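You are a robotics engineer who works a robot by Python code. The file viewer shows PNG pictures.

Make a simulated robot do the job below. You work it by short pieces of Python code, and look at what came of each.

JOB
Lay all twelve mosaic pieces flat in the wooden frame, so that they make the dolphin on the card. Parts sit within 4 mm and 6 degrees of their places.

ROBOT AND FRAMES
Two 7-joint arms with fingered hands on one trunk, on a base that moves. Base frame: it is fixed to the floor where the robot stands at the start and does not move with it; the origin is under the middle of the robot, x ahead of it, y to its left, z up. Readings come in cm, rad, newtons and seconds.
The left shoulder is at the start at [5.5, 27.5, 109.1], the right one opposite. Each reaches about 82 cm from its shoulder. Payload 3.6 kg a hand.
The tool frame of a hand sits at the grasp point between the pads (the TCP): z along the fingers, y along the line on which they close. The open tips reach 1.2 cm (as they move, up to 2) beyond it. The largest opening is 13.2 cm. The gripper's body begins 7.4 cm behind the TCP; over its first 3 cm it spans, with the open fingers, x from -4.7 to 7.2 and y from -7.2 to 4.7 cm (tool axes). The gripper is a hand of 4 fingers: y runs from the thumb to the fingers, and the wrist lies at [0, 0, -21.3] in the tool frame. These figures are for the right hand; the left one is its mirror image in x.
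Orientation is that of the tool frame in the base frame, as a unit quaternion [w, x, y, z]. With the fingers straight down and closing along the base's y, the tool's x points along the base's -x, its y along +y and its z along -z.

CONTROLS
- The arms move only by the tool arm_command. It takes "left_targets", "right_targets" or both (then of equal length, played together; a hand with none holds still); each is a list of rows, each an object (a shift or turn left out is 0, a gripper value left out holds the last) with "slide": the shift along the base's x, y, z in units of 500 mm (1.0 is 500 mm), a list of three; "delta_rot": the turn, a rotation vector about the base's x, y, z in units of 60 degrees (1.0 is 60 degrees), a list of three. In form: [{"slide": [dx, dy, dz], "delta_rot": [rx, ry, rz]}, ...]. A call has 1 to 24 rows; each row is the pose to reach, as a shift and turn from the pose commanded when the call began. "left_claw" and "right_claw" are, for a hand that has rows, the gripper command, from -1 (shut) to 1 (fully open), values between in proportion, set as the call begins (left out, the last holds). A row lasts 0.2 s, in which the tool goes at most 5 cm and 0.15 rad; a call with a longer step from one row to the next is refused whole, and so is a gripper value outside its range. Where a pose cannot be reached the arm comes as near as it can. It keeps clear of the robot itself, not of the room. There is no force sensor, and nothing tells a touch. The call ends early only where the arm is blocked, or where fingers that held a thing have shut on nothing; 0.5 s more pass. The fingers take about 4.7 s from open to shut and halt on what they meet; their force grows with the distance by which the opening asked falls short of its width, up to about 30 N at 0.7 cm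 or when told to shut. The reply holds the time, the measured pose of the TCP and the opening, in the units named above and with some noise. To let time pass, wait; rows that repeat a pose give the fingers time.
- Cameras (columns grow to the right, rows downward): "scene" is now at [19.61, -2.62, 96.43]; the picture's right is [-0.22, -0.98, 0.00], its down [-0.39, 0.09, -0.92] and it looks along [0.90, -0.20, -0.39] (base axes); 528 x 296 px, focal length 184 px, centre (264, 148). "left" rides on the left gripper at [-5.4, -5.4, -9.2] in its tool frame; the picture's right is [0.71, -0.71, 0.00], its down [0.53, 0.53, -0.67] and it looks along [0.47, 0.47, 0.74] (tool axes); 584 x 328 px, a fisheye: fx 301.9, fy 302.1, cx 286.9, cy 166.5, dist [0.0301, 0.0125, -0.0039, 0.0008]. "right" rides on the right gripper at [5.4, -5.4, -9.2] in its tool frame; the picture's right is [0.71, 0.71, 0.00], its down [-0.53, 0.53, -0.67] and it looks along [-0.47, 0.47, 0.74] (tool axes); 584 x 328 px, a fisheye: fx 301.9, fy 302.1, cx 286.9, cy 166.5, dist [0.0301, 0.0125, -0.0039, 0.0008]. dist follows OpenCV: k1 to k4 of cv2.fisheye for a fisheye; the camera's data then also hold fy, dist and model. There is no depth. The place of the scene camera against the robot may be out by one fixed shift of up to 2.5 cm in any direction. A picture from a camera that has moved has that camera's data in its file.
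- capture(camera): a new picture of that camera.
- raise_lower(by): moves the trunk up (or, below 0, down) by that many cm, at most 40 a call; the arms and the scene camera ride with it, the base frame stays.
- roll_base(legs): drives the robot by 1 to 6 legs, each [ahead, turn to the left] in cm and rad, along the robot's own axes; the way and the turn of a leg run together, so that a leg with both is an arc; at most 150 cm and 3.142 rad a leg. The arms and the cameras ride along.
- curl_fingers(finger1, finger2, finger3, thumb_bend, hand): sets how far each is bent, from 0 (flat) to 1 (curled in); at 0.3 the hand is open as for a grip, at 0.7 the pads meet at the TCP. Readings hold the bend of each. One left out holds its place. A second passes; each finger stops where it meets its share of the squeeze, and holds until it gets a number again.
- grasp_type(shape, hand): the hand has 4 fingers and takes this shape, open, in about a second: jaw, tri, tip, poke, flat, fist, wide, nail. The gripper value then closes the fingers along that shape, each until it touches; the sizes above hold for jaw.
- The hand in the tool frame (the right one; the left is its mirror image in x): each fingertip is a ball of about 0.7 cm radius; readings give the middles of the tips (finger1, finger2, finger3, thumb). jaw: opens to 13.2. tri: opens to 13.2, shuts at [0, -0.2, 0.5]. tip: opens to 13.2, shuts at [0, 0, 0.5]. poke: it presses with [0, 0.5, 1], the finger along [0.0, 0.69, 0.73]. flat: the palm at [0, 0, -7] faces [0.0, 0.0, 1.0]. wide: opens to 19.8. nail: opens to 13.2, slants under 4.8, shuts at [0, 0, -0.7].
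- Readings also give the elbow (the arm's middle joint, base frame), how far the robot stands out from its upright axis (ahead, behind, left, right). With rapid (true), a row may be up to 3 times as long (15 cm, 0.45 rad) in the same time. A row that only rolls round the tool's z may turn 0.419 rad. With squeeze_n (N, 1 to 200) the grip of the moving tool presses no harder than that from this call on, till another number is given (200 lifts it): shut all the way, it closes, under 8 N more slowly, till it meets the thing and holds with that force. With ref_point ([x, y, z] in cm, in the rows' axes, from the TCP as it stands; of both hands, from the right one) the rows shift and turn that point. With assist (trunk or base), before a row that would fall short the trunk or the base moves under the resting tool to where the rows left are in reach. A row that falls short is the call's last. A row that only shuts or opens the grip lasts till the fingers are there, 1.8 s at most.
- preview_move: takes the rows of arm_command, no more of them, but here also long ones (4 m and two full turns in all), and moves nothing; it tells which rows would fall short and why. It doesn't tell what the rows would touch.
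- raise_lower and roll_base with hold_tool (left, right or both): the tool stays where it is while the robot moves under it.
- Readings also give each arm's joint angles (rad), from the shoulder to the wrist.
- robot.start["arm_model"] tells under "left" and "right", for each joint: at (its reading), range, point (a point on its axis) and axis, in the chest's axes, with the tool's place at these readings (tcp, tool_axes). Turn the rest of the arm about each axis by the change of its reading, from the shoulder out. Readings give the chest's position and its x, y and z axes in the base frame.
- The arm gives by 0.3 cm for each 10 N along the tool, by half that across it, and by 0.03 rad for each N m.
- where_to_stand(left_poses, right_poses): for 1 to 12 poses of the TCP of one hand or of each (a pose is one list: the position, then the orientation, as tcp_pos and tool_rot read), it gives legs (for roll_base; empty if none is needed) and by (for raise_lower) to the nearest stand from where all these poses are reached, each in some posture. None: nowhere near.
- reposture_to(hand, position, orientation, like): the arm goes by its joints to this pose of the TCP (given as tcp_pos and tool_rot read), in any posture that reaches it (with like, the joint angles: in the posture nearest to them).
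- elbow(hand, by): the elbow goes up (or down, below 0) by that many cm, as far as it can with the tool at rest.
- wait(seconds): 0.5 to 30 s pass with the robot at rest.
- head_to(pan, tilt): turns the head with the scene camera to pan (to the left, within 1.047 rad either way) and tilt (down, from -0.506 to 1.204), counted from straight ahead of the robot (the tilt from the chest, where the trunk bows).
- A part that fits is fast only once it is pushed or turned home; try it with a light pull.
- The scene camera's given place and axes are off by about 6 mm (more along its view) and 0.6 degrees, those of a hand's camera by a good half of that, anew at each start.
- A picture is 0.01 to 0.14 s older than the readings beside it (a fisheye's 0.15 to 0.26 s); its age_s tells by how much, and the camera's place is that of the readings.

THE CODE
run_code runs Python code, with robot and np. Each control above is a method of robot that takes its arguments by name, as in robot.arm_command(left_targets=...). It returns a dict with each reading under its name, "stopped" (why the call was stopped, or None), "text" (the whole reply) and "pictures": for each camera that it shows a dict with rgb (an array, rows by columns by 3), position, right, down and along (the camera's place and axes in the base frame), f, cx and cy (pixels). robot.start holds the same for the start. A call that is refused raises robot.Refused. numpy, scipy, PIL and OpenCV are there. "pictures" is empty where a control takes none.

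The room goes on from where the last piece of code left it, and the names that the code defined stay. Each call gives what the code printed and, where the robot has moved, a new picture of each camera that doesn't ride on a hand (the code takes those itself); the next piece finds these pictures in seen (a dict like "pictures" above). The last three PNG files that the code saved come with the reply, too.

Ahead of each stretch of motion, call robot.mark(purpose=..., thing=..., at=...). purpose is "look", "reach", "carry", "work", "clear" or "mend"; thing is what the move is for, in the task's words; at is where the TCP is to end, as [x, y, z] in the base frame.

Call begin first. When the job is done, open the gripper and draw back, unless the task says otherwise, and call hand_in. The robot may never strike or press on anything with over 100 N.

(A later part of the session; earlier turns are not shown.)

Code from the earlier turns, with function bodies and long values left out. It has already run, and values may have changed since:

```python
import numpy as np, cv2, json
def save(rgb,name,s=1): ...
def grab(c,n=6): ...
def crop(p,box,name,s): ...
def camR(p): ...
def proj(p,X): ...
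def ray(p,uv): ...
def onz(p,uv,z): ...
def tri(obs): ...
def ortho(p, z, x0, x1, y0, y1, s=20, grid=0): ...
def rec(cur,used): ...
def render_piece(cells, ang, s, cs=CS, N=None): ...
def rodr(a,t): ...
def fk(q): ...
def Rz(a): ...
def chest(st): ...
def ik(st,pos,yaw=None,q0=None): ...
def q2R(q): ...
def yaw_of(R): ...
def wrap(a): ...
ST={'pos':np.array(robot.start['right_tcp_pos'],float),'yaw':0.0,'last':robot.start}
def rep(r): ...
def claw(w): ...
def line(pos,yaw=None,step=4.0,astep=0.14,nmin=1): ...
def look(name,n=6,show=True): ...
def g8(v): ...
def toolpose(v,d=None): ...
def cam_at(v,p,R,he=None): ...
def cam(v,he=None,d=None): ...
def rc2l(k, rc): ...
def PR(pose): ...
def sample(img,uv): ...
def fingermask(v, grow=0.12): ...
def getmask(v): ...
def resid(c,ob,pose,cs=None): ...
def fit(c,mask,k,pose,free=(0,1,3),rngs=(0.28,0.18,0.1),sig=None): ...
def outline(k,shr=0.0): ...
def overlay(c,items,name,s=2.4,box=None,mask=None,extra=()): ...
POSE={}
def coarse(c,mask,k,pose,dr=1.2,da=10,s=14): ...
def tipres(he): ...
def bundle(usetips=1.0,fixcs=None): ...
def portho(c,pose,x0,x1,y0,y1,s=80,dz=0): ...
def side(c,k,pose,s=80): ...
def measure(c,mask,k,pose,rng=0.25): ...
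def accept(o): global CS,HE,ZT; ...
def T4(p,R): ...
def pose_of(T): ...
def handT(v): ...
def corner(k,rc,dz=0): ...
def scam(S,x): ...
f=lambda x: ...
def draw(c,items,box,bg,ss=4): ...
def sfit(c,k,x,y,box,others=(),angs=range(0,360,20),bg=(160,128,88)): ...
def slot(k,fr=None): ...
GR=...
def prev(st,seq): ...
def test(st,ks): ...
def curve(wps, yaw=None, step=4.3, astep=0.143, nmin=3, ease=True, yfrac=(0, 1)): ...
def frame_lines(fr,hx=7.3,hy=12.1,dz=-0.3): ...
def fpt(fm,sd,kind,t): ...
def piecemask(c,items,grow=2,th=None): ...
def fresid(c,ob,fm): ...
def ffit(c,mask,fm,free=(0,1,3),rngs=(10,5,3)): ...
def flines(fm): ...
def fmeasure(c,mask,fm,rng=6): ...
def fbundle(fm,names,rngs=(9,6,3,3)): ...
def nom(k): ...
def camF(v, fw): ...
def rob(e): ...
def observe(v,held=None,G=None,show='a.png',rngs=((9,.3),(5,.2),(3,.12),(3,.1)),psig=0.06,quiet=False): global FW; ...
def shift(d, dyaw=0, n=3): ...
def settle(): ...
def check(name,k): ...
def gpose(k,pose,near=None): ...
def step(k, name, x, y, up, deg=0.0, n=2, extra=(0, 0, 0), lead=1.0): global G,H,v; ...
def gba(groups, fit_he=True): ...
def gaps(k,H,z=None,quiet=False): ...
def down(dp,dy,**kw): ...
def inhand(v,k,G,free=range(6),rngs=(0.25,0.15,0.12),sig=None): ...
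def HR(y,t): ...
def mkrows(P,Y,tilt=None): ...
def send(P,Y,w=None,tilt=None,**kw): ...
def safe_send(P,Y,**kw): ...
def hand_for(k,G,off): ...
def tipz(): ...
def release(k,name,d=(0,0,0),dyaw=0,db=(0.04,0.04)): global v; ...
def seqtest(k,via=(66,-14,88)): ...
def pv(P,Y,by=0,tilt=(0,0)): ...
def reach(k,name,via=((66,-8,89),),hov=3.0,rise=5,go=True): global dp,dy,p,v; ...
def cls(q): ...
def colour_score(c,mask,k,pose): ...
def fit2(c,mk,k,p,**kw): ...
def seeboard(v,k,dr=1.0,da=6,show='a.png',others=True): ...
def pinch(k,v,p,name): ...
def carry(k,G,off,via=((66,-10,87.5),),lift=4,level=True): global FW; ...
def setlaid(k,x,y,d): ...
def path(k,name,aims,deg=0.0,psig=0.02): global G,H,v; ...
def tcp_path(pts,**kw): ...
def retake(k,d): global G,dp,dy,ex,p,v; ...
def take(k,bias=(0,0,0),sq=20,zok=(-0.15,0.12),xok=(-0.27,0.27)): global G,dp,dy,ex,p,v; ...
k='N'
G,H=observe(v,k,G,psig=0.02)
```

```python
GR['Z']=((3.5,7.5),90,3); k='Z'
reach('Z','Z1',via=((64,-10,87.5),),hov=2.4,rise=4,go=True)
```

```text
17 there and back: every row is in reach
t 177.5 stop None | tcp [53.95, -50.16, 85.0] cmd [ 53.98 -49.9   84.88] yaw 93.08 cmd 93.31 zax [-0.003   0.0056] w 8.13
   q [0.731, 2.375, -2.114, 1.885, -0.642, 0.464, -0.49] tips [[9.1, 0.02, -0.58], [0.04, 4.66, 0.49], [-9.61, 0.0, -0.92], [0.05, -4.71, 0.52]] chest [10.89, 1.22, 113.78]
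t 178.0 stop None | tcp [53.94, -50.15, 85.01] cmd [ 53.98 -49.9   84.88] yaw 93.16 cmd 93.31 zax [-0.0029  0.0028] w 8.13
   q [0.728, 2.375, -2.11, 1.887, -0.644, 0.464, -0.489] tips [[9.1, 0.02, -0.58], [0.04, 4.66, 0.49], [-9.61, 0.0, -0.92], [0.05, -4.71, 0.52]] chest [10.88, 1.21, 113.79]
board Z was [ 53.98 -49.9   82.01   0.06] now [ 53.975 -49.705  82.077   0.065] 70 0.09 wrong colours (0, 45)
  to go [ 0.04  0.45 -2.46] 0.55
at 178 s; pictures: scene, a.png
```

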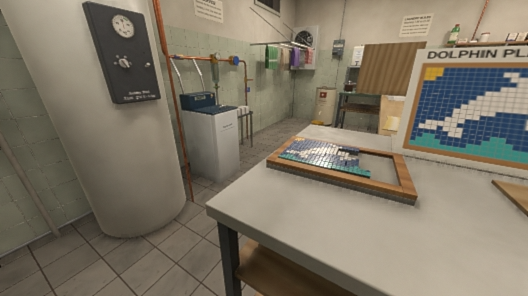

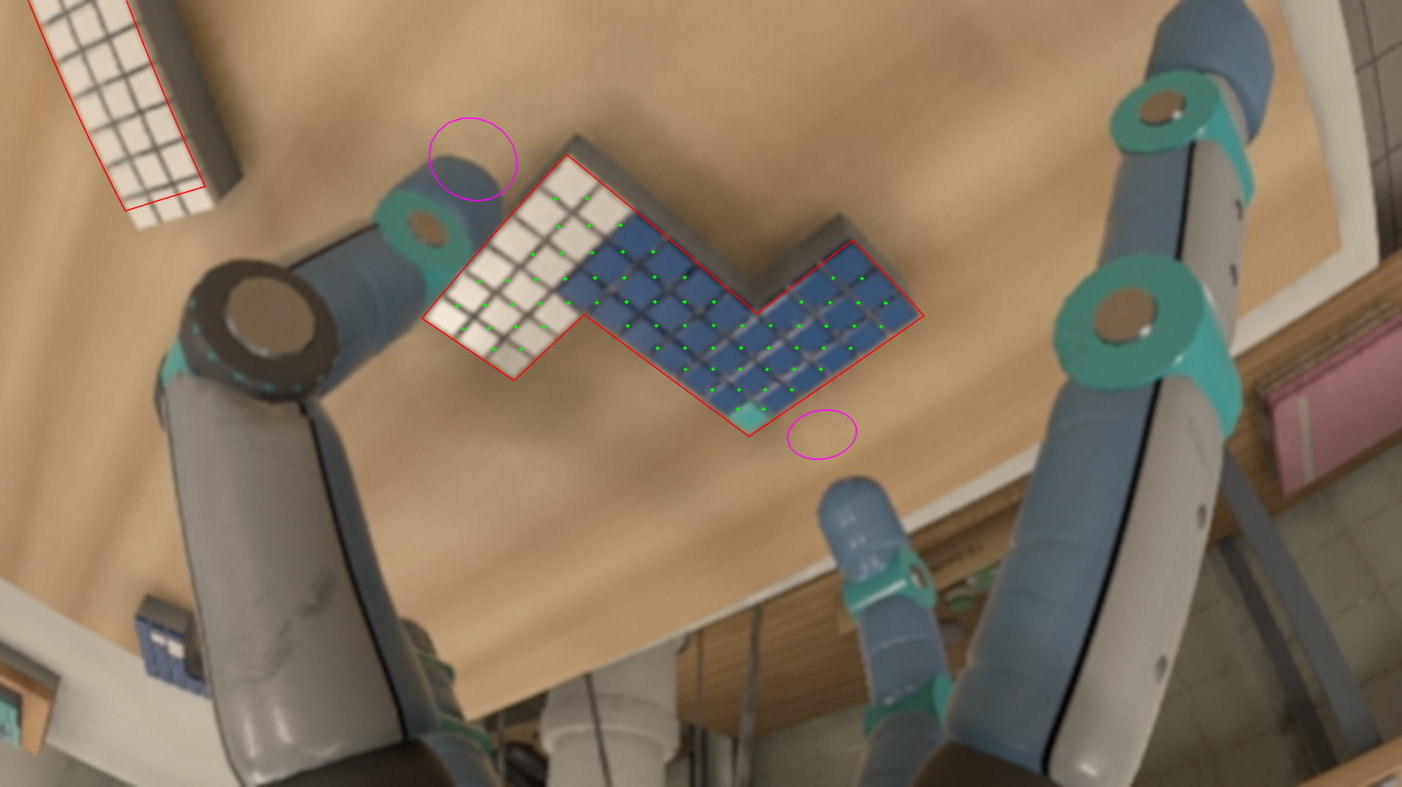

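```python
take('Z',(0,0,0.03))
```

```text
t 179.3 stop None | tcp [54.0, -49.66, 82.82] cmd [ 54.02 -49.46  82.45] yaw 93.97 cmd 93.86 zax [-0.0071  0.0012] w 8.13
   q [0.754, 2.309, -2.164, 1.876, -0.632, 0.4, -0.504] tips [[9.1, 0.02, -0.58], [0.04, 4.66, 0.49], [-9.61, 0.0, -0.92], [0.05, -4.71, 0.52]] chest [10.89, 1.21, 113.79]
t 179.8 stop None | tcp [53.99, -49.66, 82.84] cmd [ 54.02 -49.46  82.45] yaw 93.97 cmd 93.86 zax [-0.0071  0.0012] w 8.13
   q [0.754, 2.311, -2.164, 1.876, -0.632, 0.401, -0.503] tips [[9.1, 0.02, -0.58], [0.04, 4.66, 0.49], [-9.61, 0.0, -0.92], [0.05, -4.71, 0.52]] chest [10.88, 1.22, 113.79]
board Z was [ 53.98 -49.7   82.08   0.06] now [ 53.959 -49.623  82.174   0.06 ] 72 0.11 wrong colours (0, 45)
  to go [-0.03  0.04 -0.2 ] -0.56
  left over, hand axes [ 0.04  0.03 -0.2 ]
NOT PINCHED
at 180 s; pictures: scene, a.png
```

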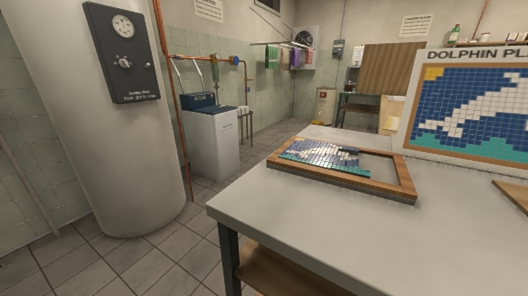

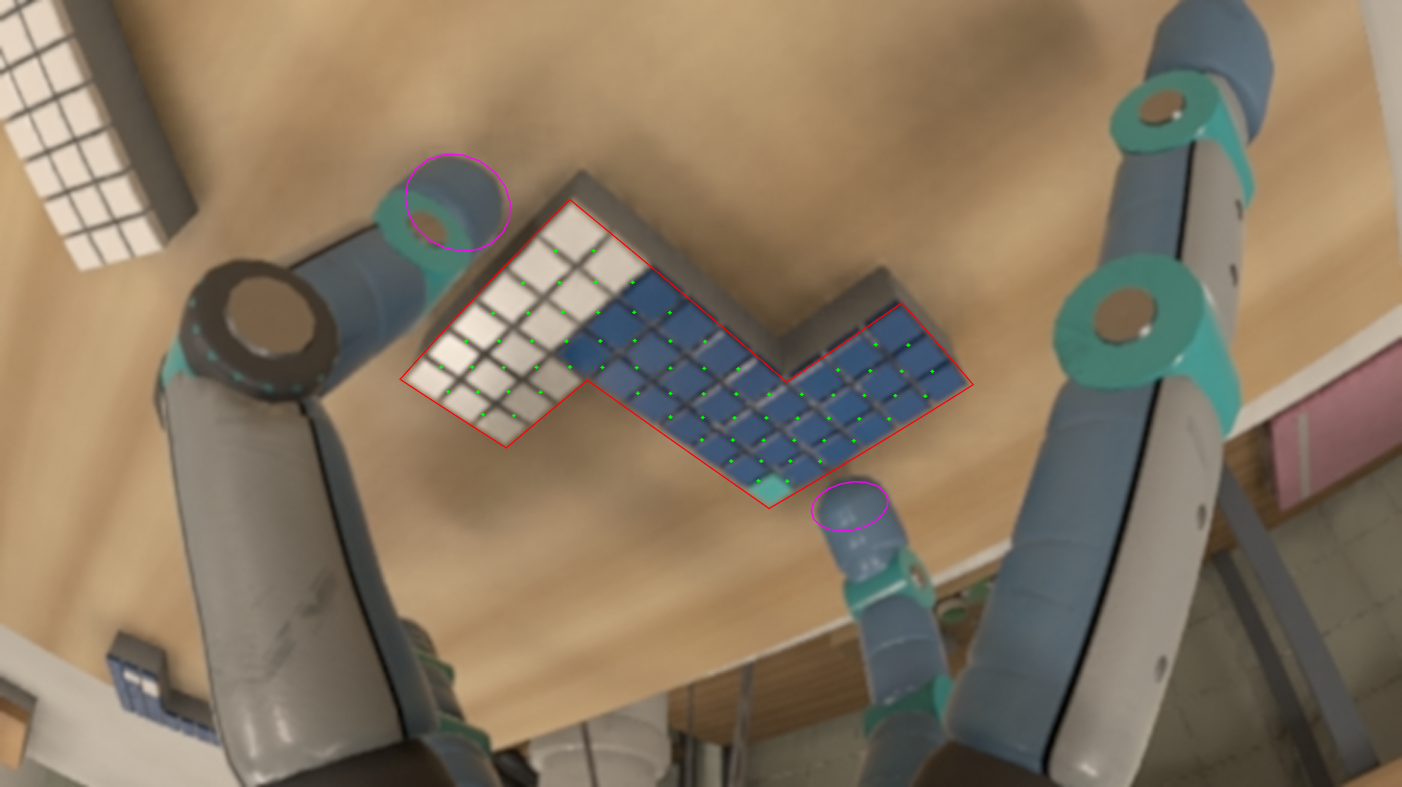

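```python
retake('Z',np.array([0,0,-0.19]))
```

```text
t 180.5 stop None | tcp [54.19, -49.83, 82.48] cmd [ 54.02 -49.46  82.26] yaw 93.97 cmd 93.86 zax [-0.0043  0.0013] w 8.13
   q [0.761, 2.304, -2.175, 1.869, -0.627, 0.398, -0.51] tips [[9.1, 0.02, -0.58], [0.04, 4.66, 0.49], [-9.61, 0.0, -0.92], [0.05, -4.71, 0.52]] chest [10.89, 1.22, 113.78]
t 181.0 stop None | tcp [54.18, -49.82, 82.48] cmd [ 54.02 -49.46  82.26] yaw 93.97 cmd 93.86 zax [-0.0071  0.0012] w 8.13
   q [0.761, 2.304, -2.175, 1.869, -0.627, 0.398, -0.51] tips [[9.1, 0.02, -0.58], [0.04, 4.66, 0.49], [-9.61, 0.0, -0.92], [0.05, -4.71, 0.52]] chest [10.88, 1.22, 113.79]
board Z was [ 53.96 -49.62  82.17   0.06] now [ 54.122 -49.693  82.017   0.06 ] 71 0.11 wrong colours (0, 45)
  to go [-0.06  0.13  0.01] -0.56
  left over, hand axes [0.13 0.05 0.01]
t 182.2 stop None | tcp [54.17, -49.82, 82.46] cmd [ 54.02 -49.46  82.26] yaw 93.97 cmd 93.86 zax [-0.0043  0.0013] w 8.72
   q [0.761, 2.304, -2.175, 1.869, -0.627, 0.398, -0.51] tips [[9.1, 0.02, -0.58], [0.03, 3.72, 0.58], [-9.97, 0.01, -1.33], [0.04, -4.25, 0.53]] chest [10.89, 1.21, 113.78]
t 182.7 stop None | tcp [54.19, -49.81, 82.47] cmd [ 54.02 -49.46  82.26] yaw 93.97 cmd 93.86 zax [-0.0071  0.0012] w 8.69
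   q [0.761, 2.304, -2.175, 1.869, -0.627, 0.398, -0.51] tips [[9.1, 0.02, -0.58], [-0.04, 3.84, 0.63], [-9.97, 0.01, -1.33], [0.0, -4.25, 0.51]] chest [10.89, 1.22, 113.79]
tip gap minus width 0.99 [0.08, 0.51, 0.0, 0.49]
held Z in hand [ 0.119 -0.149 -0.44  -1.581 -0.014  0.002] 65 0.14 wrong colours (0, 43)
at 183 s; pictures: scene, a.png, b.png
```

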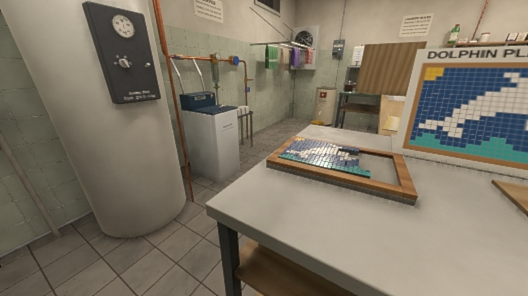

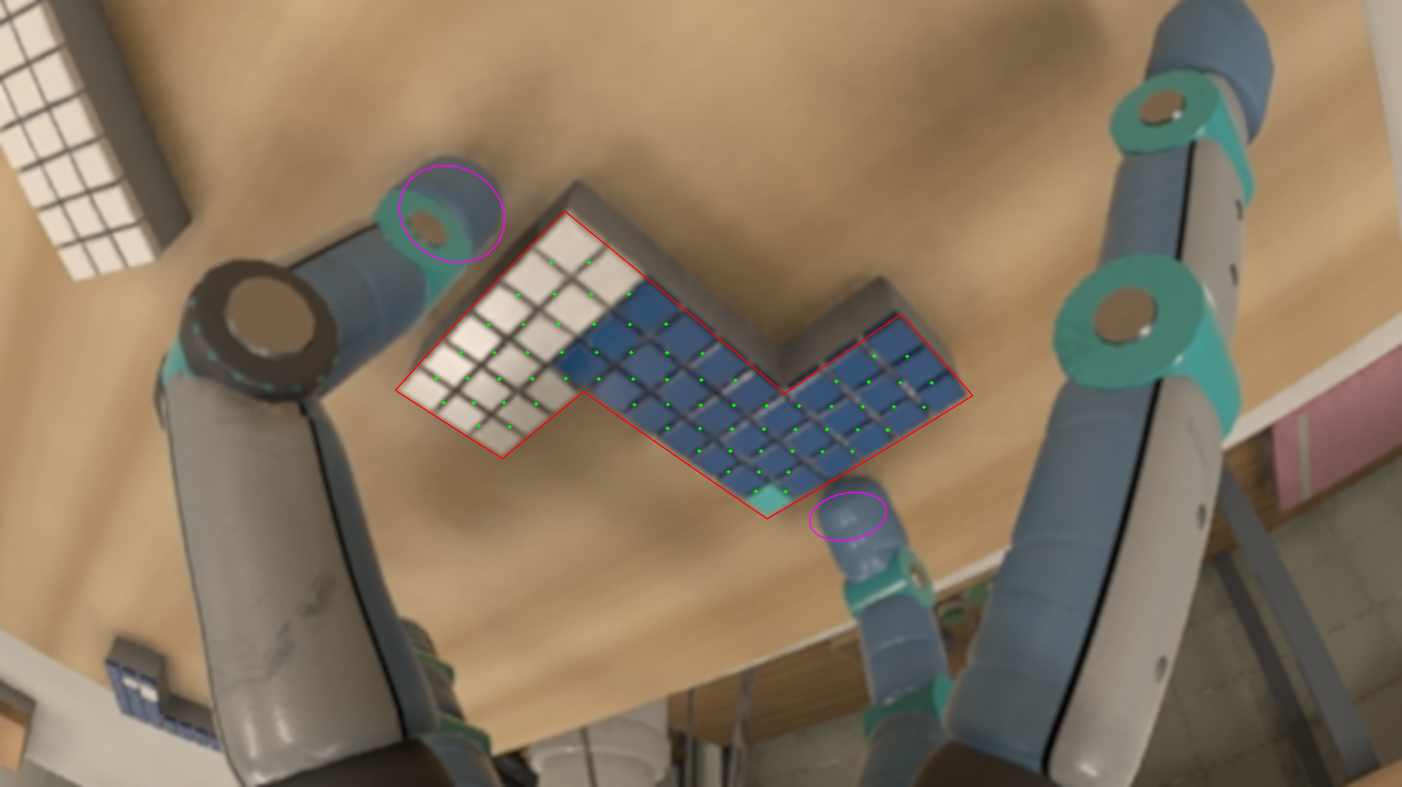

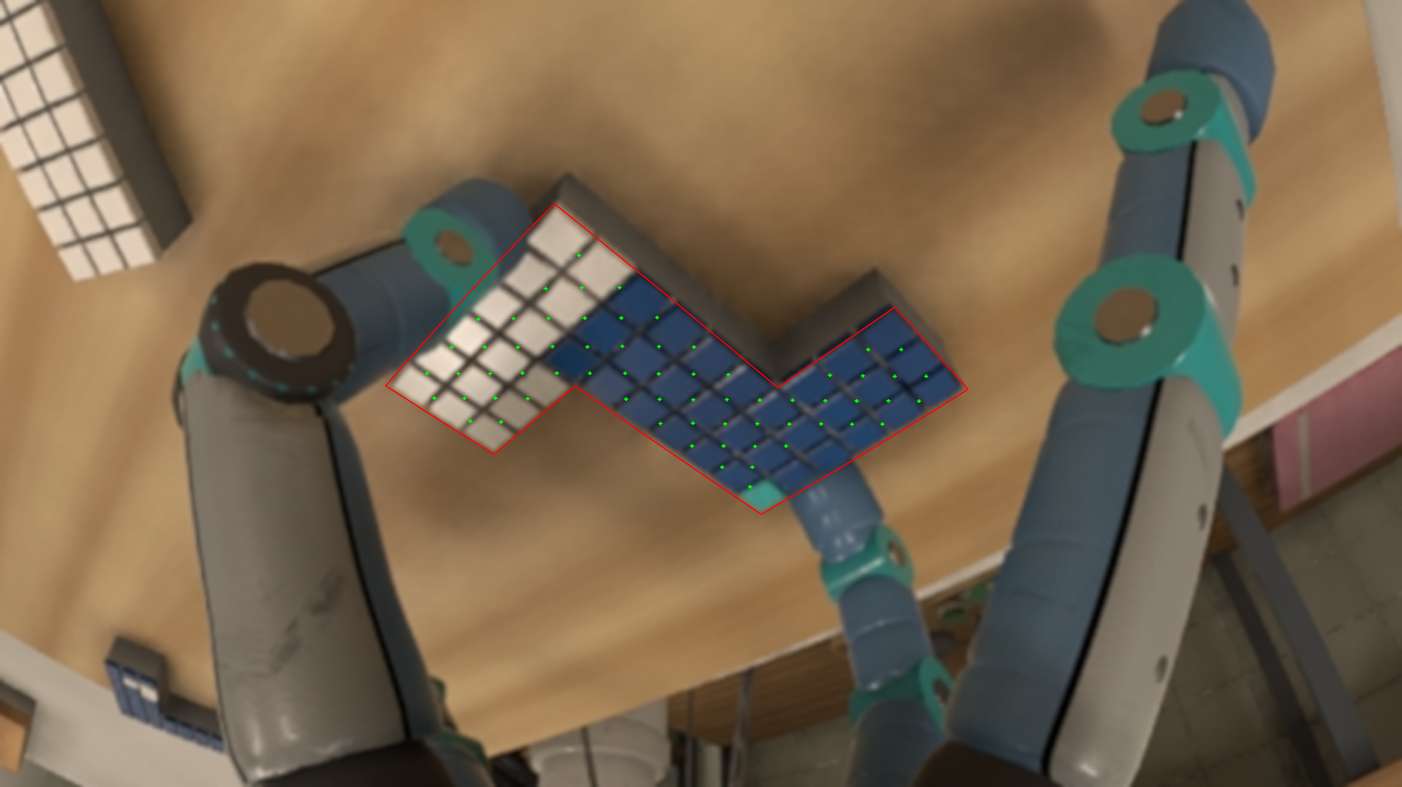

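```python
r=carry('Z',G,[0.65,-0.5,1.2],via=((64,-12,87.5),),level=False)
FW=np.array([69.15,16.35,82.05,0.036,0,0]); v=look('Z4',show=False); G,H=observe(v,k,G,psig=0.02); gaps(k,H); tipz()
```

```text
17 [[0.0, 0.0, 0.5], [0.02, 0.07, 1.44], [0.66, 2.46, 3.16], [1.87, 7.03, 3.98]]
t 186.7 stop None | tcp [68.73, 9.79, 84.01] cmd [68.74 10.11 83.94] yaw 92.59 cmd 92.69 zax [-0.0044  0.007 ] w 8.75
   q [0.866, 0.892, -0.744, 1.569, -1.948, 1.676, 1.36] tips [[9.32, 0.0, -0.63], [-0.04, 3.84, 0.63], [-9.97, 0.01, -1.33], [0.0, -4.25, 0.51]] chest [10.96, 1.19, 113.91]
t 187.2 stop None | tcp [68.73, 9.78, 84.01] cmd [68.74 10.11 83.94] yaw 92.59 cmd 92.69 zax [-0.003   0.0056] w 8.76
   q [0.864, 0.892, -0.744, 1.571, -1.948, 1.676, 1.36] tips [[9.25, 0.02, -0.65], [-0.04, 3.84, 0.63], [-9.97, 0.01, -1.33], [0.0, -4.25, 0.51]] chest [10.97, 1.19, 113.91]
held Z in hand [ 0.159 -0.099 -0.494 -1.581 -0.013  0.002] 65 0.17 wrong colours (2, 43)
frame [69.149 16.429 82.034  0.037 -0.    -0.002] sd [0.004 0.005 0.004 0.   ] edges 155 rms 0.15
  laid I off mm 0.8 0.8 deg -0.28 n 9 rms 0.09
  laid T off mm -0.6 0.9 deg 0.04 n 18 rms 0.28
  laid W off mm -0.9 2.1 deg 0.14 n 49 rms 0.14
  laid P off mm 0.5 1.9 deg -0.01 n 10 rms 0.11
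  laid X off mm 1.2 2.2 deg 0.07 n 5 rms 0.36
  laid Y off mm 0.4 2.0 deg 0.06 n 7 rms 0.04
  laid F off mm 1.9 -0.5 deg -0.11 n 47 rms 0.12
  laid N off mm 2.7 1.7 deg 0.38 n 55 rms 0.10
  HELD Z off mm 6.3 -4.7 up 10.8 deg -0.14 tilt 0.26 -0.47
  tcp in frame [-0.663 -6.63   1.974  1.579  0.006  0.004]
  gaps Z {'far': {}, 'near': {'F': 5.6, 'N': 4.4}, 'left': {'F': 5.1}, 'right': {}}
  tips in frame [[-0.61, -15.88, 2.57], [-4.51, -6.62, 1.36], [-0.75, 3.33, 3.37], [3.58, -6.59, 1.45]]
at 187 s; pictures: scene, a.png
```

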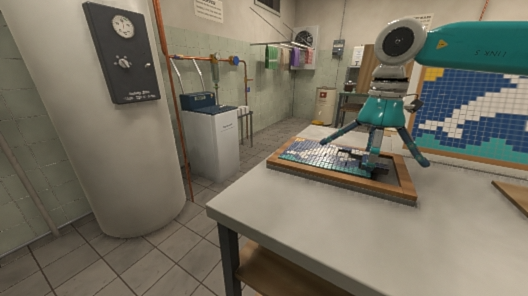

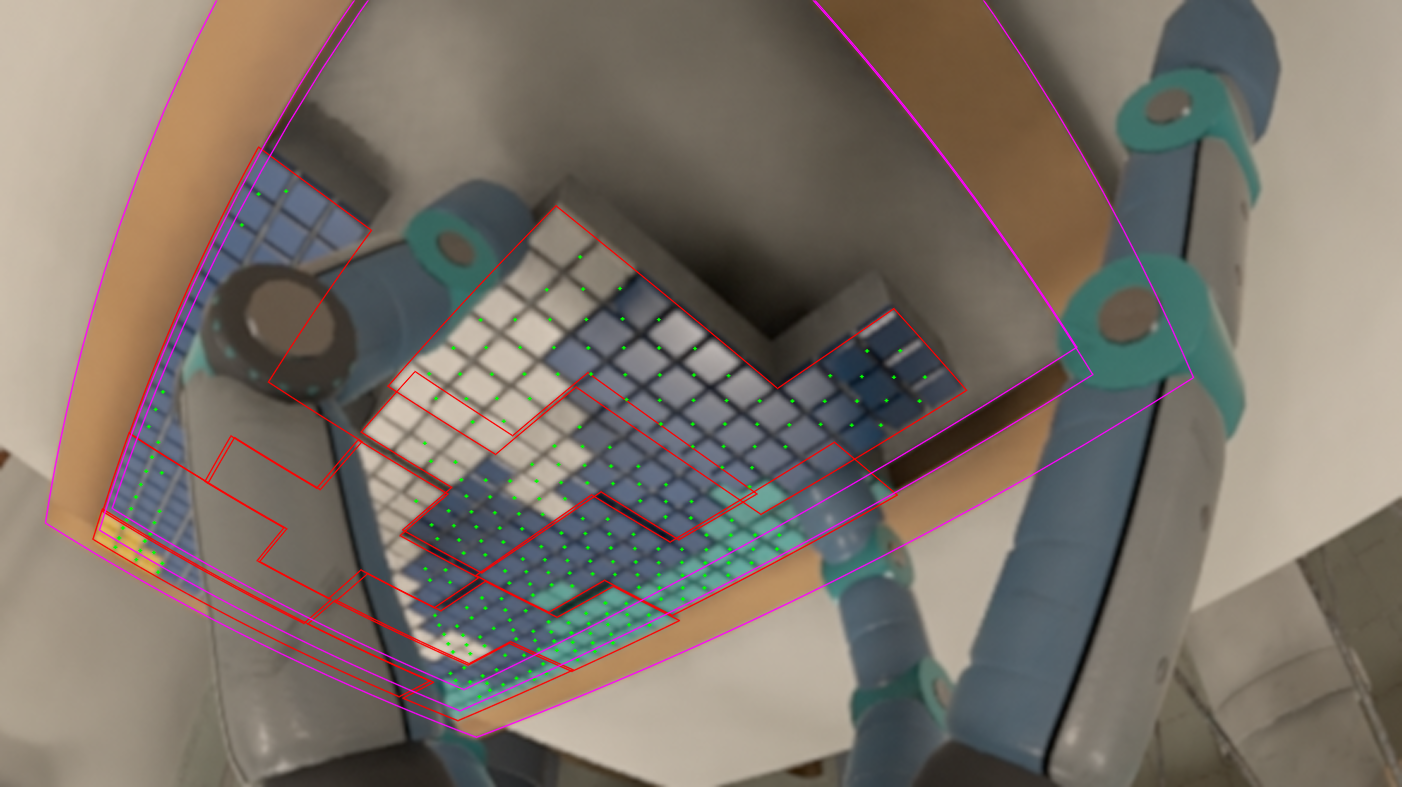

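```python
setlaid('F',0.0,1.0,0); setlaid('N',0.3,1.7,0)
path(k,'Z5',[(4,-2.5,9.7),(2,-0.5,9.4),(0.5,1,9.3),(-0.6,2,9.3),(-1.2,2.4,9.3)],deg=0,psig=0.1)
```

```text
t 188.6 stop None | tcp [67.93, 10.53, 83.98] cmd [67.96 10.79 83.79] yaw 93.08 cmd 92.83 zax [-0.0044  0.0041] w 8.77
   q [0.873, 0.874, -0.752, 1.576, -1.955, 1.681, 1.375] tips [[9.25, 0.02, -0.65], [-0.04, 3.84, 0.63], [-9.97, 0.01, -1.33], [0.0, -4.25, 0.51]] chest [10.97, 1.19, 113.91]
t 189.1 stop None | tcp [67.93, 10.53, 84.01] cmd [67.96 10.79 83.79] yaw 93.08 cmd 92.83 zax [-0.0044  0.0041] w 8.81
   q [0.873, 0.874, -0.752, 1.576, -1.953, 1.681, 1.375] tips [[9.25, 0.02, -0.65], [-0.04, 3.84, 0.63], [-9.97, 0.01, -1.33], [0.0, -4.25, 0.51]] chest [10.97, 1.19, 113.91]
held Z in hand [ 0.154 -0.108 -0.487 -1.583 -0.014  0.014] 65 0.16 wrong colours (2, 43)
frame [69.053 16.457 82.09   0.038 -0.001 -0.001] sd [0.005 0.007 0.004 0.   ] edges 137 rms 0.11
  laid I off mm 0.9 0.8 deg -0.41 n 12 rms 0.10
  laid T off mm -0.4 2.1 deg 0.06 n 20 rms 0.25
  laid W off mm -0.9 2.2 deg 0.15 n 49 rms 0.15
  laid P off mm 0.6 2.1 deg 0.09 n 20 rms 0.06
  laid Y off mm 0.5 2.1 deg -0.00 n 27 rms 0.07
  laid F off mm 0.4 1.7 deg 0.03 n 36 rms 0.20
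  laid N off mm 0.8 2.1 deg -0.57 n 51 rms 0.14
  HELD Z off mm -0.4 2.8 up 10.3 deg 0.18 tilt -0.48 -0.48
  tcp in frame [-1.348 -5.881  1.915  1.586  0.005  0.005]
asked mm [-7.5  7.1 -1.5] 0.14 got [-6.8  7.4 -0.5] 0.32
  gaps Z {'far': {}, 'near': {'F': 0.1, 'N': 0.1}, 'left': {'F': -0.1}, 'right': {}}
  tips in frame [[-1.22, -15.13, 2.52], [-5.19, -5.9, 1.31], [-1.5, 4.08, 3.3], [2.9, -5.81, 1.38]]
at 189 s; pictures: scene, a.png
```

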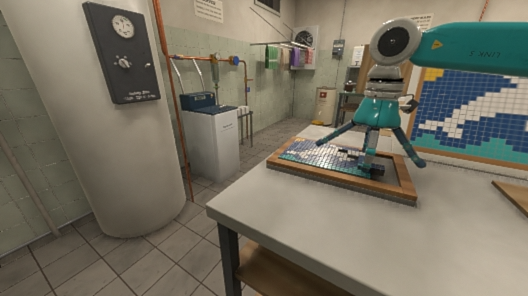

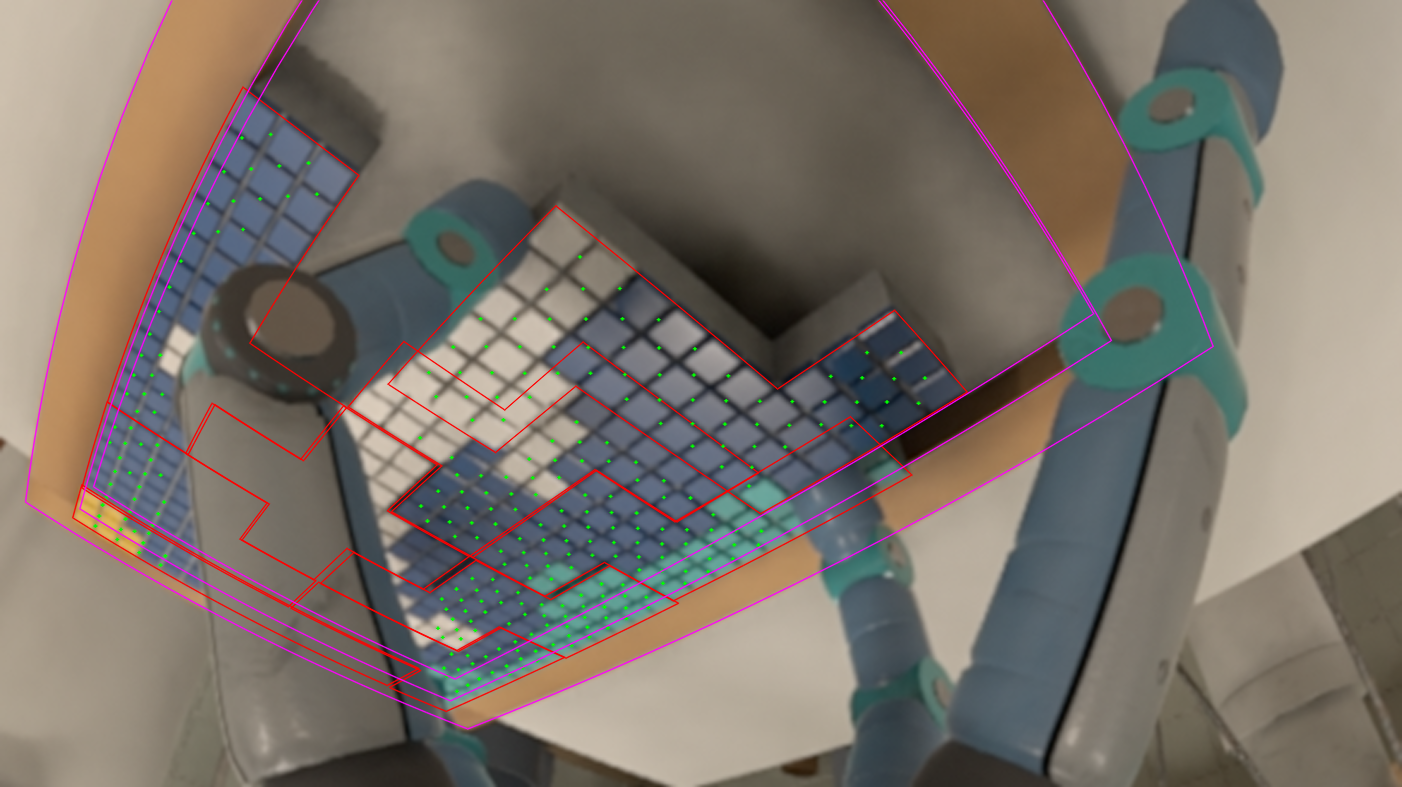

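```python
release(k,'Z6',d=(-1.0,-0.8,-0.8),dyaw=0,db=(0.035,0.025))
```

```text
t 189.9 stop None | tcp [67.91, 10.31, 83.91] cmd [67.86 10.7  83.71] yaw 93.00 cmd 92.83 zax [-0.0058  0.0055] w 8.87
   q [0.867, 0.878, -0.752, 1.583, -1.951, 1.679, 1.377] tips [[9.42, -0.01, -0.68], [-0.01, 3.68, 0.64], [-9.97, 0.01, -1.33], [-0.01, -4.3, 0.56]] chest [10.96, 1.19, 113.91]
t 191.2 stop None | tcp [67.87, 10.29, 83.9] cmd [67.86 10.7  83.71] yaw 92.92 cmd 92.83 zax [-0.0043  0.0041] w 9.19
   q [0.867, 0.878, -0.752, 1.583, -1.951, 1.679, 1.377] tips [[9.37, -0.02, -0.82], [0.01, 4.42, 0.62], [-9.97, 0.01, -1.33], [0.06, -4.82, 0.47]] chest [10.95, 1.18, 113.91]
frame [69.17  16.38  82.067  0.035 -0.001 -0.003] sd [0.005 0.006 0.004 0.   ] edges 143 rms 0.10
  laid I off mm 1.0 0.9 deg -0.53 n 10 rms 0.09
  laid T off mm -0.4 1.6 deg -0.08 n 17 rms 0.21
  laid W off mm -0.9 2.2 deg 0.21 n 48 rms 0.14
  laid P off mm 0.6 2.1 deg 0.15 n 17 rms 0.08
  laid Y off mm 0.5 2.1 deg -0.07 n 14 rms 0.16
  laid F off mm -0.4 1.6 deg -0.65 n 70 rms 0.14
  laid N off mm 0.2 1.9 deg -0.88 n 61 rms 0.13
  laid Z off mm 1.2 1.4 deg -1.28 n 70 rms 0.12
  tcp in frame [-1.508 -6.043  1.83   1.587  0.005  0.007]
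  free fit Z off mm 1.2 1.4 up 0.1 deg -1.24 tilt -0.15 -0.01 70 0.1
  gaps Z {'far': {}, 'near': {'F': 3.2, 'N': 2.5}, 'left': {'F': 0.8}, 'right': {}}
at 191 s; pictures: scene, a.png
```

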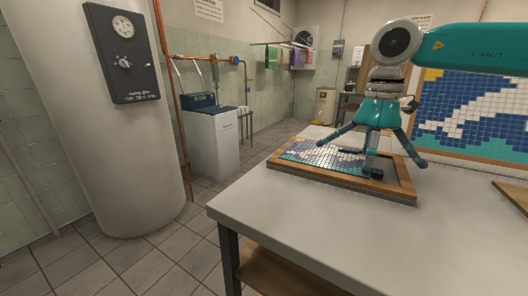

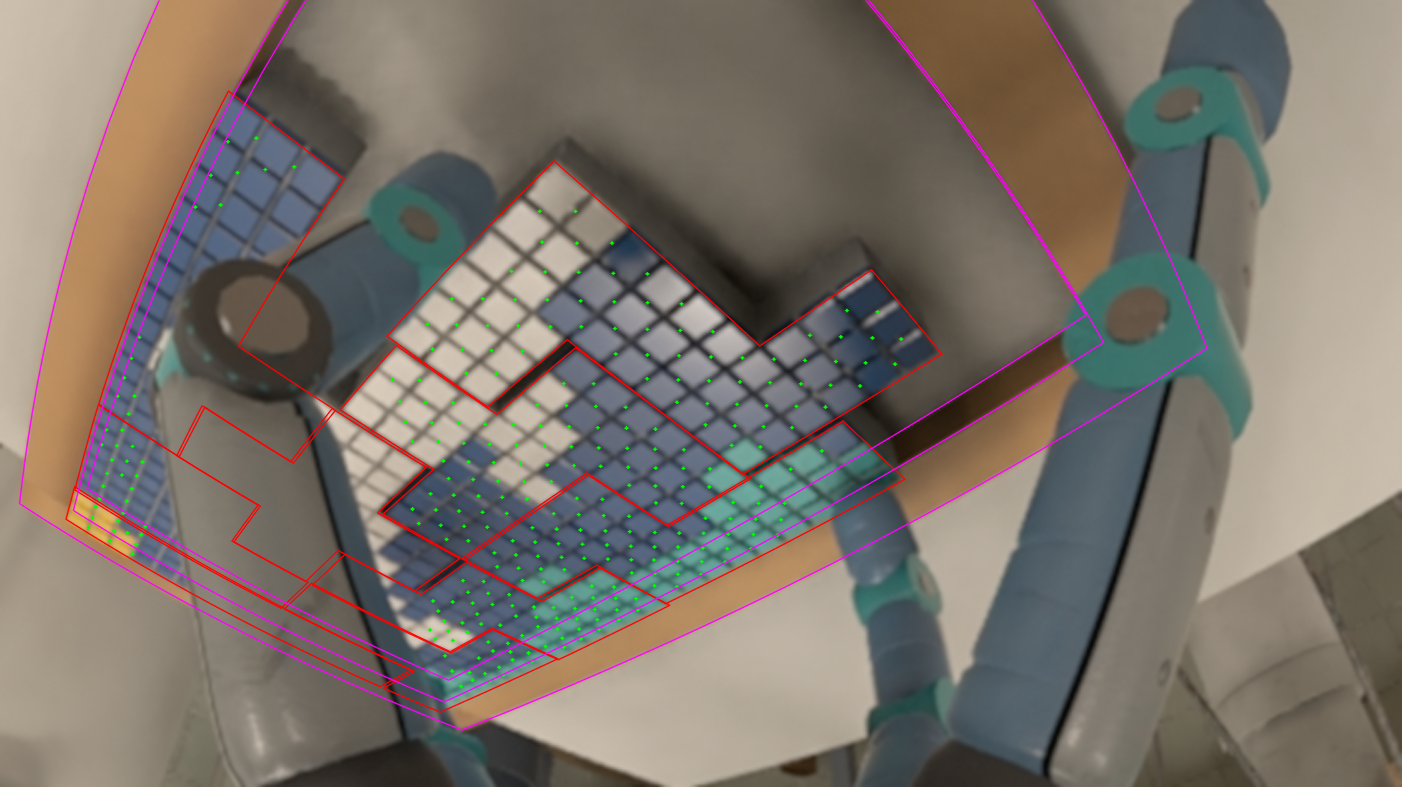

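```python
print([ (j['range']) for j in robot.start['arm_model']['right']['joints']] if 'joints' in robot.start['arm_model']['right'] else robot.start['arm_model']['right'])
for g_ in [((1.5,9.02),97.5,3),((0.5,8.58),90,1),((1.42,9.5),0,1),((0.98,8.5),-7.5,3)]:
    GR['V']=g_; print(g_,gpose('V',POSE['V']))
    for via in [(),((66,-8,87.5),),((70,-10,87.5),(64,-22,87.5))]:
        try: reach('V','V1',via=via,hov=2.4,rise=4,go=False)
        except Exception as e: print('err',str(e)[:200])
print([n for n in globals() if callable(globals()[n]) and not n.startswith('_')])
```

```text
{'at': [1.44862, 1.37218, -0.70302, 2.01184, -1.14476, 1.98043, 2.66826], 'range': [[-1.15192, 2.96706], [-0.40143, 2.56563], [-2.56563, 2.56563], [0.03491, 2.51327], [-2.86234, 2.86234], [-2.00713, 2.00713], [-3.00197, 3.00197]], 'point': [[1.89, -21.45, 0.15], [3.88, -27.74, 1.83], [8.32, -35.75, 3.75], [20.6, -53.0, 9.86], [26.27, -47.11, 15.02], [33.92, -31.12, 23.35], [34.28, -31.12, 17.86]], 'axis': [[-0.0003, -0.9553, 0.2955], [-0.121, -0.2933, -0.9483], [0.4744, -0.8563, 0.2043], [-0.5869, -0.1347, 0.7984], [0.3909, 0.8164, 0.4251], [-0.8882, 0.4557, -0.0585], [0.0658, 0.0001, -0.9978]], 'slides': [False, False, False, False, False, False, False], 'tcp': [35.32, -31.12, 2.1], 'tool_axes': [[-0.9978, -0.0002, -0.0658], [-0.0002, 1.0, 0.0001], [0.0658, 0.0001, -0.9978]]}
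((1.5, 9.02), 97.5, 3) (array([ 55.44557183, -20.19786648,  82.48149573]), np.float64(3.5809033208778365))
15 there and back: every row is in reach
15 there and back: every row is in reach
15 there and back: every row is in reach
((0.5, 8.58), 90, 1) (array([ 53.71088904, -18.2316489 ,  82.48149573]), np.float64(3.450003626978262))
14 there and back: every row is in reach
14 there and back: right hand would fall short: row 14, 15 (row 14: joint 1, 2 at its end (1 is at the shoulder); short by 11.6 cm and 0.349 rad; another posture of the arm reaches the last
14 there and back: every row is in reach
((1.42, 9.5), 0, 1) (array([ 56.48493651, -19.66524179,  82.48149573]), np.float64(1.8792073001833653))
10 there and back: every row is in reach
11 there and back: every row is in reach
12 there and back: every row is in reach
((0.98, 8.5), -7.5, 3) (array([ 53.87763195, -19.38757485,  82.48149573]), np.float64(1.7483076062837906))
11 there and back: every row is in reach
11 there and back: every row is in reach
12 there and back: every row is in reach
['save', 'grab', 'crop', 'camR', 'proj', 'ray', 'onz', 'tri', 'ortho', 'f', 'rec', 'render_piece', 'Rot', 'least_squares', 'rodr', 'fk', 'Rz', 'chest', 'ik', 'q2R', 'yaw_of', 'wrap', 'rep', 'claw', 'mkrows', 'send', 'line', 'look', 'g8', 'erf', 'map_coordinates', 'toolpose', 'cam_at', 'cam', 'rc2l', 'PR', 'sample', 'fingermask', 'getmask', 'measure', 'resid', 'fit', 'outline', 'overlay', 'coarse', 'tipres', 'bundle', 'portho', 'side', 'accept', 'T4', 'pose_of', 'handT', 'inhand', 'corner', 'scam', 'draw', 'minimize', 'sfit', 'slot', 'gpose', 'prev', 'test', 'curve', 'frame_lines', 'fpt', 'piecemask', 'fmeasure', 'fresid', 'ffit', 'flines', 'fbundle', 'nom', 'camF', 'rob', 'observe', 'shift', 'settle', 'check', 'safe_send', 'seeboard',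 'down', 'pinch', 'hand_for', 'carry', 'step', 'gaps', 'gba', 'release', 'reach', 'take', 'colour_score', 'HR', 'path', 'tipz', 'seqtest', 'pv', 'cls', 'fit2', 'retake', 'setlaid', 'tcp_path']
at 191 s; pictures: scene
```

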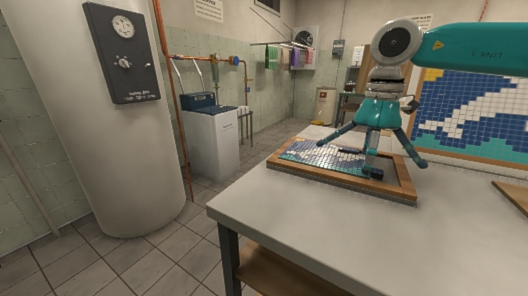

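```python
GR['V']=((1.5,9.02),97.5,3); P0=POSE['V'].copy()
for via in [(),((64,-12,87.5),),((66,-10,87.5),(60,-21,87))]:
  for d in [(0,0),(-1,0),(0,1),(-1,1)]:
    POSE['V']=P0+np.r_[d,0,0,0,0]; print(via,d,end=' '); reach('V','V1',via=via,hov=2.4,rise=4,go=False)
POSE['V']=P0
```

```text
() (0, 0) 15 there and back: every row is in reach
() (-1, 0) 15 there and back: every row is in reach
() (0, 1) 15 there and back: every row is in reach
() (-1, 1) 15 there and back: every row is in reach
((64, -12, 87.5),) (0, 0) 15 there and back: every row is in reach
((64, -12, 87.5),) (-1, 0) 15 there and back: every row is in reach
((64, -12, 87.5),) (0, 1) 15 there and back: every row is in reach
((64, -12, 87.5),) (-1, 1) 15 there and back: every row is in reach
((66, -10, 87.5), (60, -21, 87)) (0, 0) 15 there and back: every row is in reach
((66, -10, 87.5), (60, -21, 87)) (-1, 0) 15 there and back: every row is in reach
((66, -10, 87.5), (60, -21, 87)) (0, 1) 15 there and back: every row is in reach
((66, -10, 87.5), (60, -21, 87)) (-1, 1) 15 there and back: every row is in reach
at 191 s; pictures: scene
```

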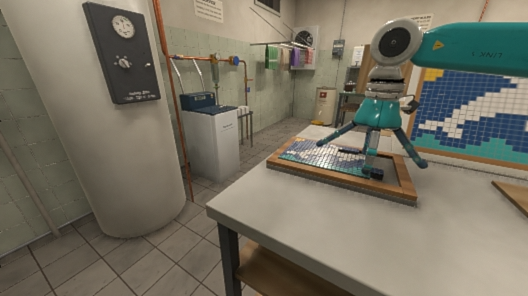

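```python
k='V'; reach('V','V1',via=((63,-10,87.5),),hov=2.4,rise=4,go=True)
```

```text
15 there and back: every row is in reach
t 194.8 stop None | tcp [55.32, -20.72, 85.05] cmd [ 55.45 -20.2   84.88] yaw -154.82 cmd 205.17 zax [-0.002  -0.0004] w 8.22
   q [0.014, 2.164, -0.738, 2.464, -1.724, 0.654, -0.552] tips [[9.21, 0.0, -0.62], [0.0, 4.77, 0.5], [-9.63, 0.02, -0.88], [0.06, -4.82, 0.47]] chest [10.93, 1.17, 113.91]
t 195.3 stop None | tcp [55.33, -20.72, 85.05] cmd [ 55.45 -20.2   84.88] yaw -154.82 cmd 205.17 zax [-0.0015 -0.0024] w 8.22
   q [0.014, 2.164, -0.738, 2.463, -1.724, 0.656, -0.55] tips [[9.21, 0.0, -0.62], [0.0, 4.77, 0.5], [-9.63, 0.02, -0.88], [0.06, -4.82, 0.47]] chest [10.94, 1.16, 113.91]
board V was [ 54.88 -19.37  82.01   1.88] now [ 54.596 -19.373  81.928   1.876] 61 0.18 wrong colours (0, 40)
  to go [-0.17  0.52 -2.65] -0.19
at 195 s; pictures: scene, a.png
```

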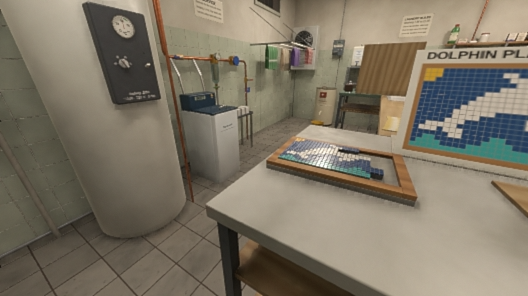

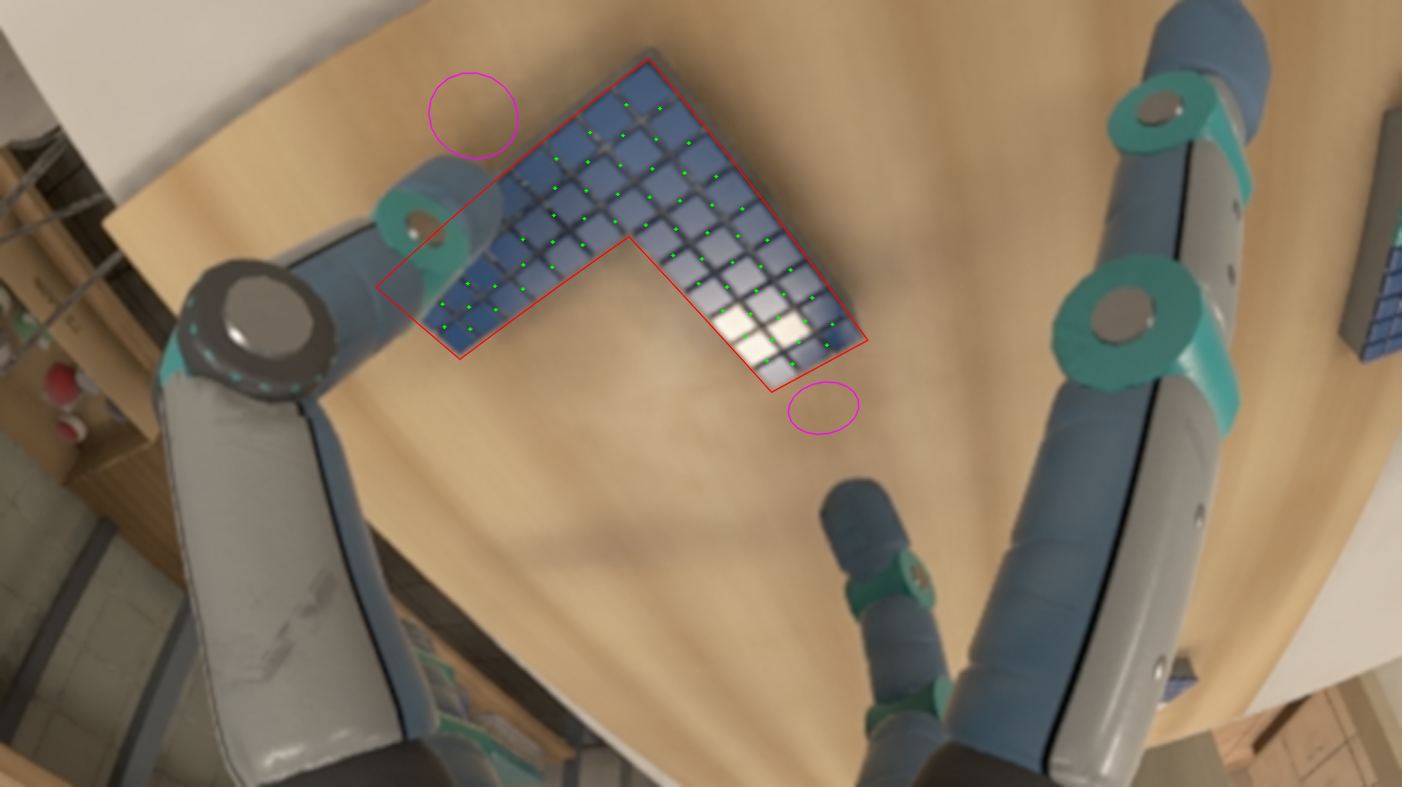

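```python
take('V',tuple(Rz(ST['yaw'])@[-0.04,0,0.02]),xok=(-0.12,0.3))
```

```text
t 196.5 stop None | tcp [55.24, -20.09, 82.63] cmd [ 55.31 -19.66  82.25] yaw -154.82 cmd 204.98 zax [-0.0015 -0.0024] w 8.22
   q [-0.017, 2.018, -0.71, 2.433, -1.857, 0.749, -0.468] tips [[9.21, 0.0, -0.62], [0.0, 4.77, 0.5], [-9.63, 0.02, -0.88], [0.06, -4.82, 0.47]] chest [10.93, 1.16, 113.91]
t 197.0 stop None | tcp [55.23, -20.1, 82.63] cmd [ 55.31 -19.66  82.25] yaw -154.82 cmd 204.98 zax [-0.0015 -0.0024] w 8.22
   q [-0.016, 2.018, -0.71, 2.433, -1.855, 0.749, -0.468] tips [[9.21, 0.0, -0.62], [0.0, 4.77, 0.5], [-9.63, 0.02, -0.88], [0.06, -4.82, 0.47]] chest [10.94, 1.16, 113.91]
board V was [ 54.6  -19.37  81.93   1.88] now [ 54.573 -19.384  82.203   1.877] 70 0.2 wrong colours (0, 45)
  to go [-0.09 -0.11  0.04] -0.12
  left over, hand axes [0.13 0.06 0.04]
t 198.2 stop None | tcp [55.23, -20.08, 82.64] cmd [ 55.31 -19.66  82.25] yaw -154.82 cmd 204.98 zax [-0.002  -0.0004] w 8.71
   q [-0.016, 2.018, -0.71, 2.433, -1.855, 0.749, -0.469] tips [[9.21, 0.0, -0.62], [0.02, 3.72, 0.56], [-9.93, -0.02, -1.27], [0.04, -4.28, 0.56]] chest [10.94, 1.17, 113.91]
t 198.7 stop None | tcp [55.23, -20.09, 82.64] cmd [ 55.31 -19.66  82.25] yaw -154.82 cmd 204.98 zax [-0.0015 -0.0024] w 8.7
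   q [-0.016, 2.018, -0.71, 2.433, -1.855, 0.749, -0.468] tips [[9.21, 0.0, -0.62], [-0.01, 3.78, 0.58], [-9.93, -0.02, -1.27], [-0.04, -4.23, 0.55]] chest [10.94, 1.16, 113.91]
tip gap minus width 0.91 [0.09, 0.51, 0.0, 0.49]
held V in hand [ 0.305 -1.128 -0.445 -1.694 -0.001 -0.   ] 60 0.27 wrong colours (1, 41)
at 199 s; pictures: scene, a.png, b.png
```

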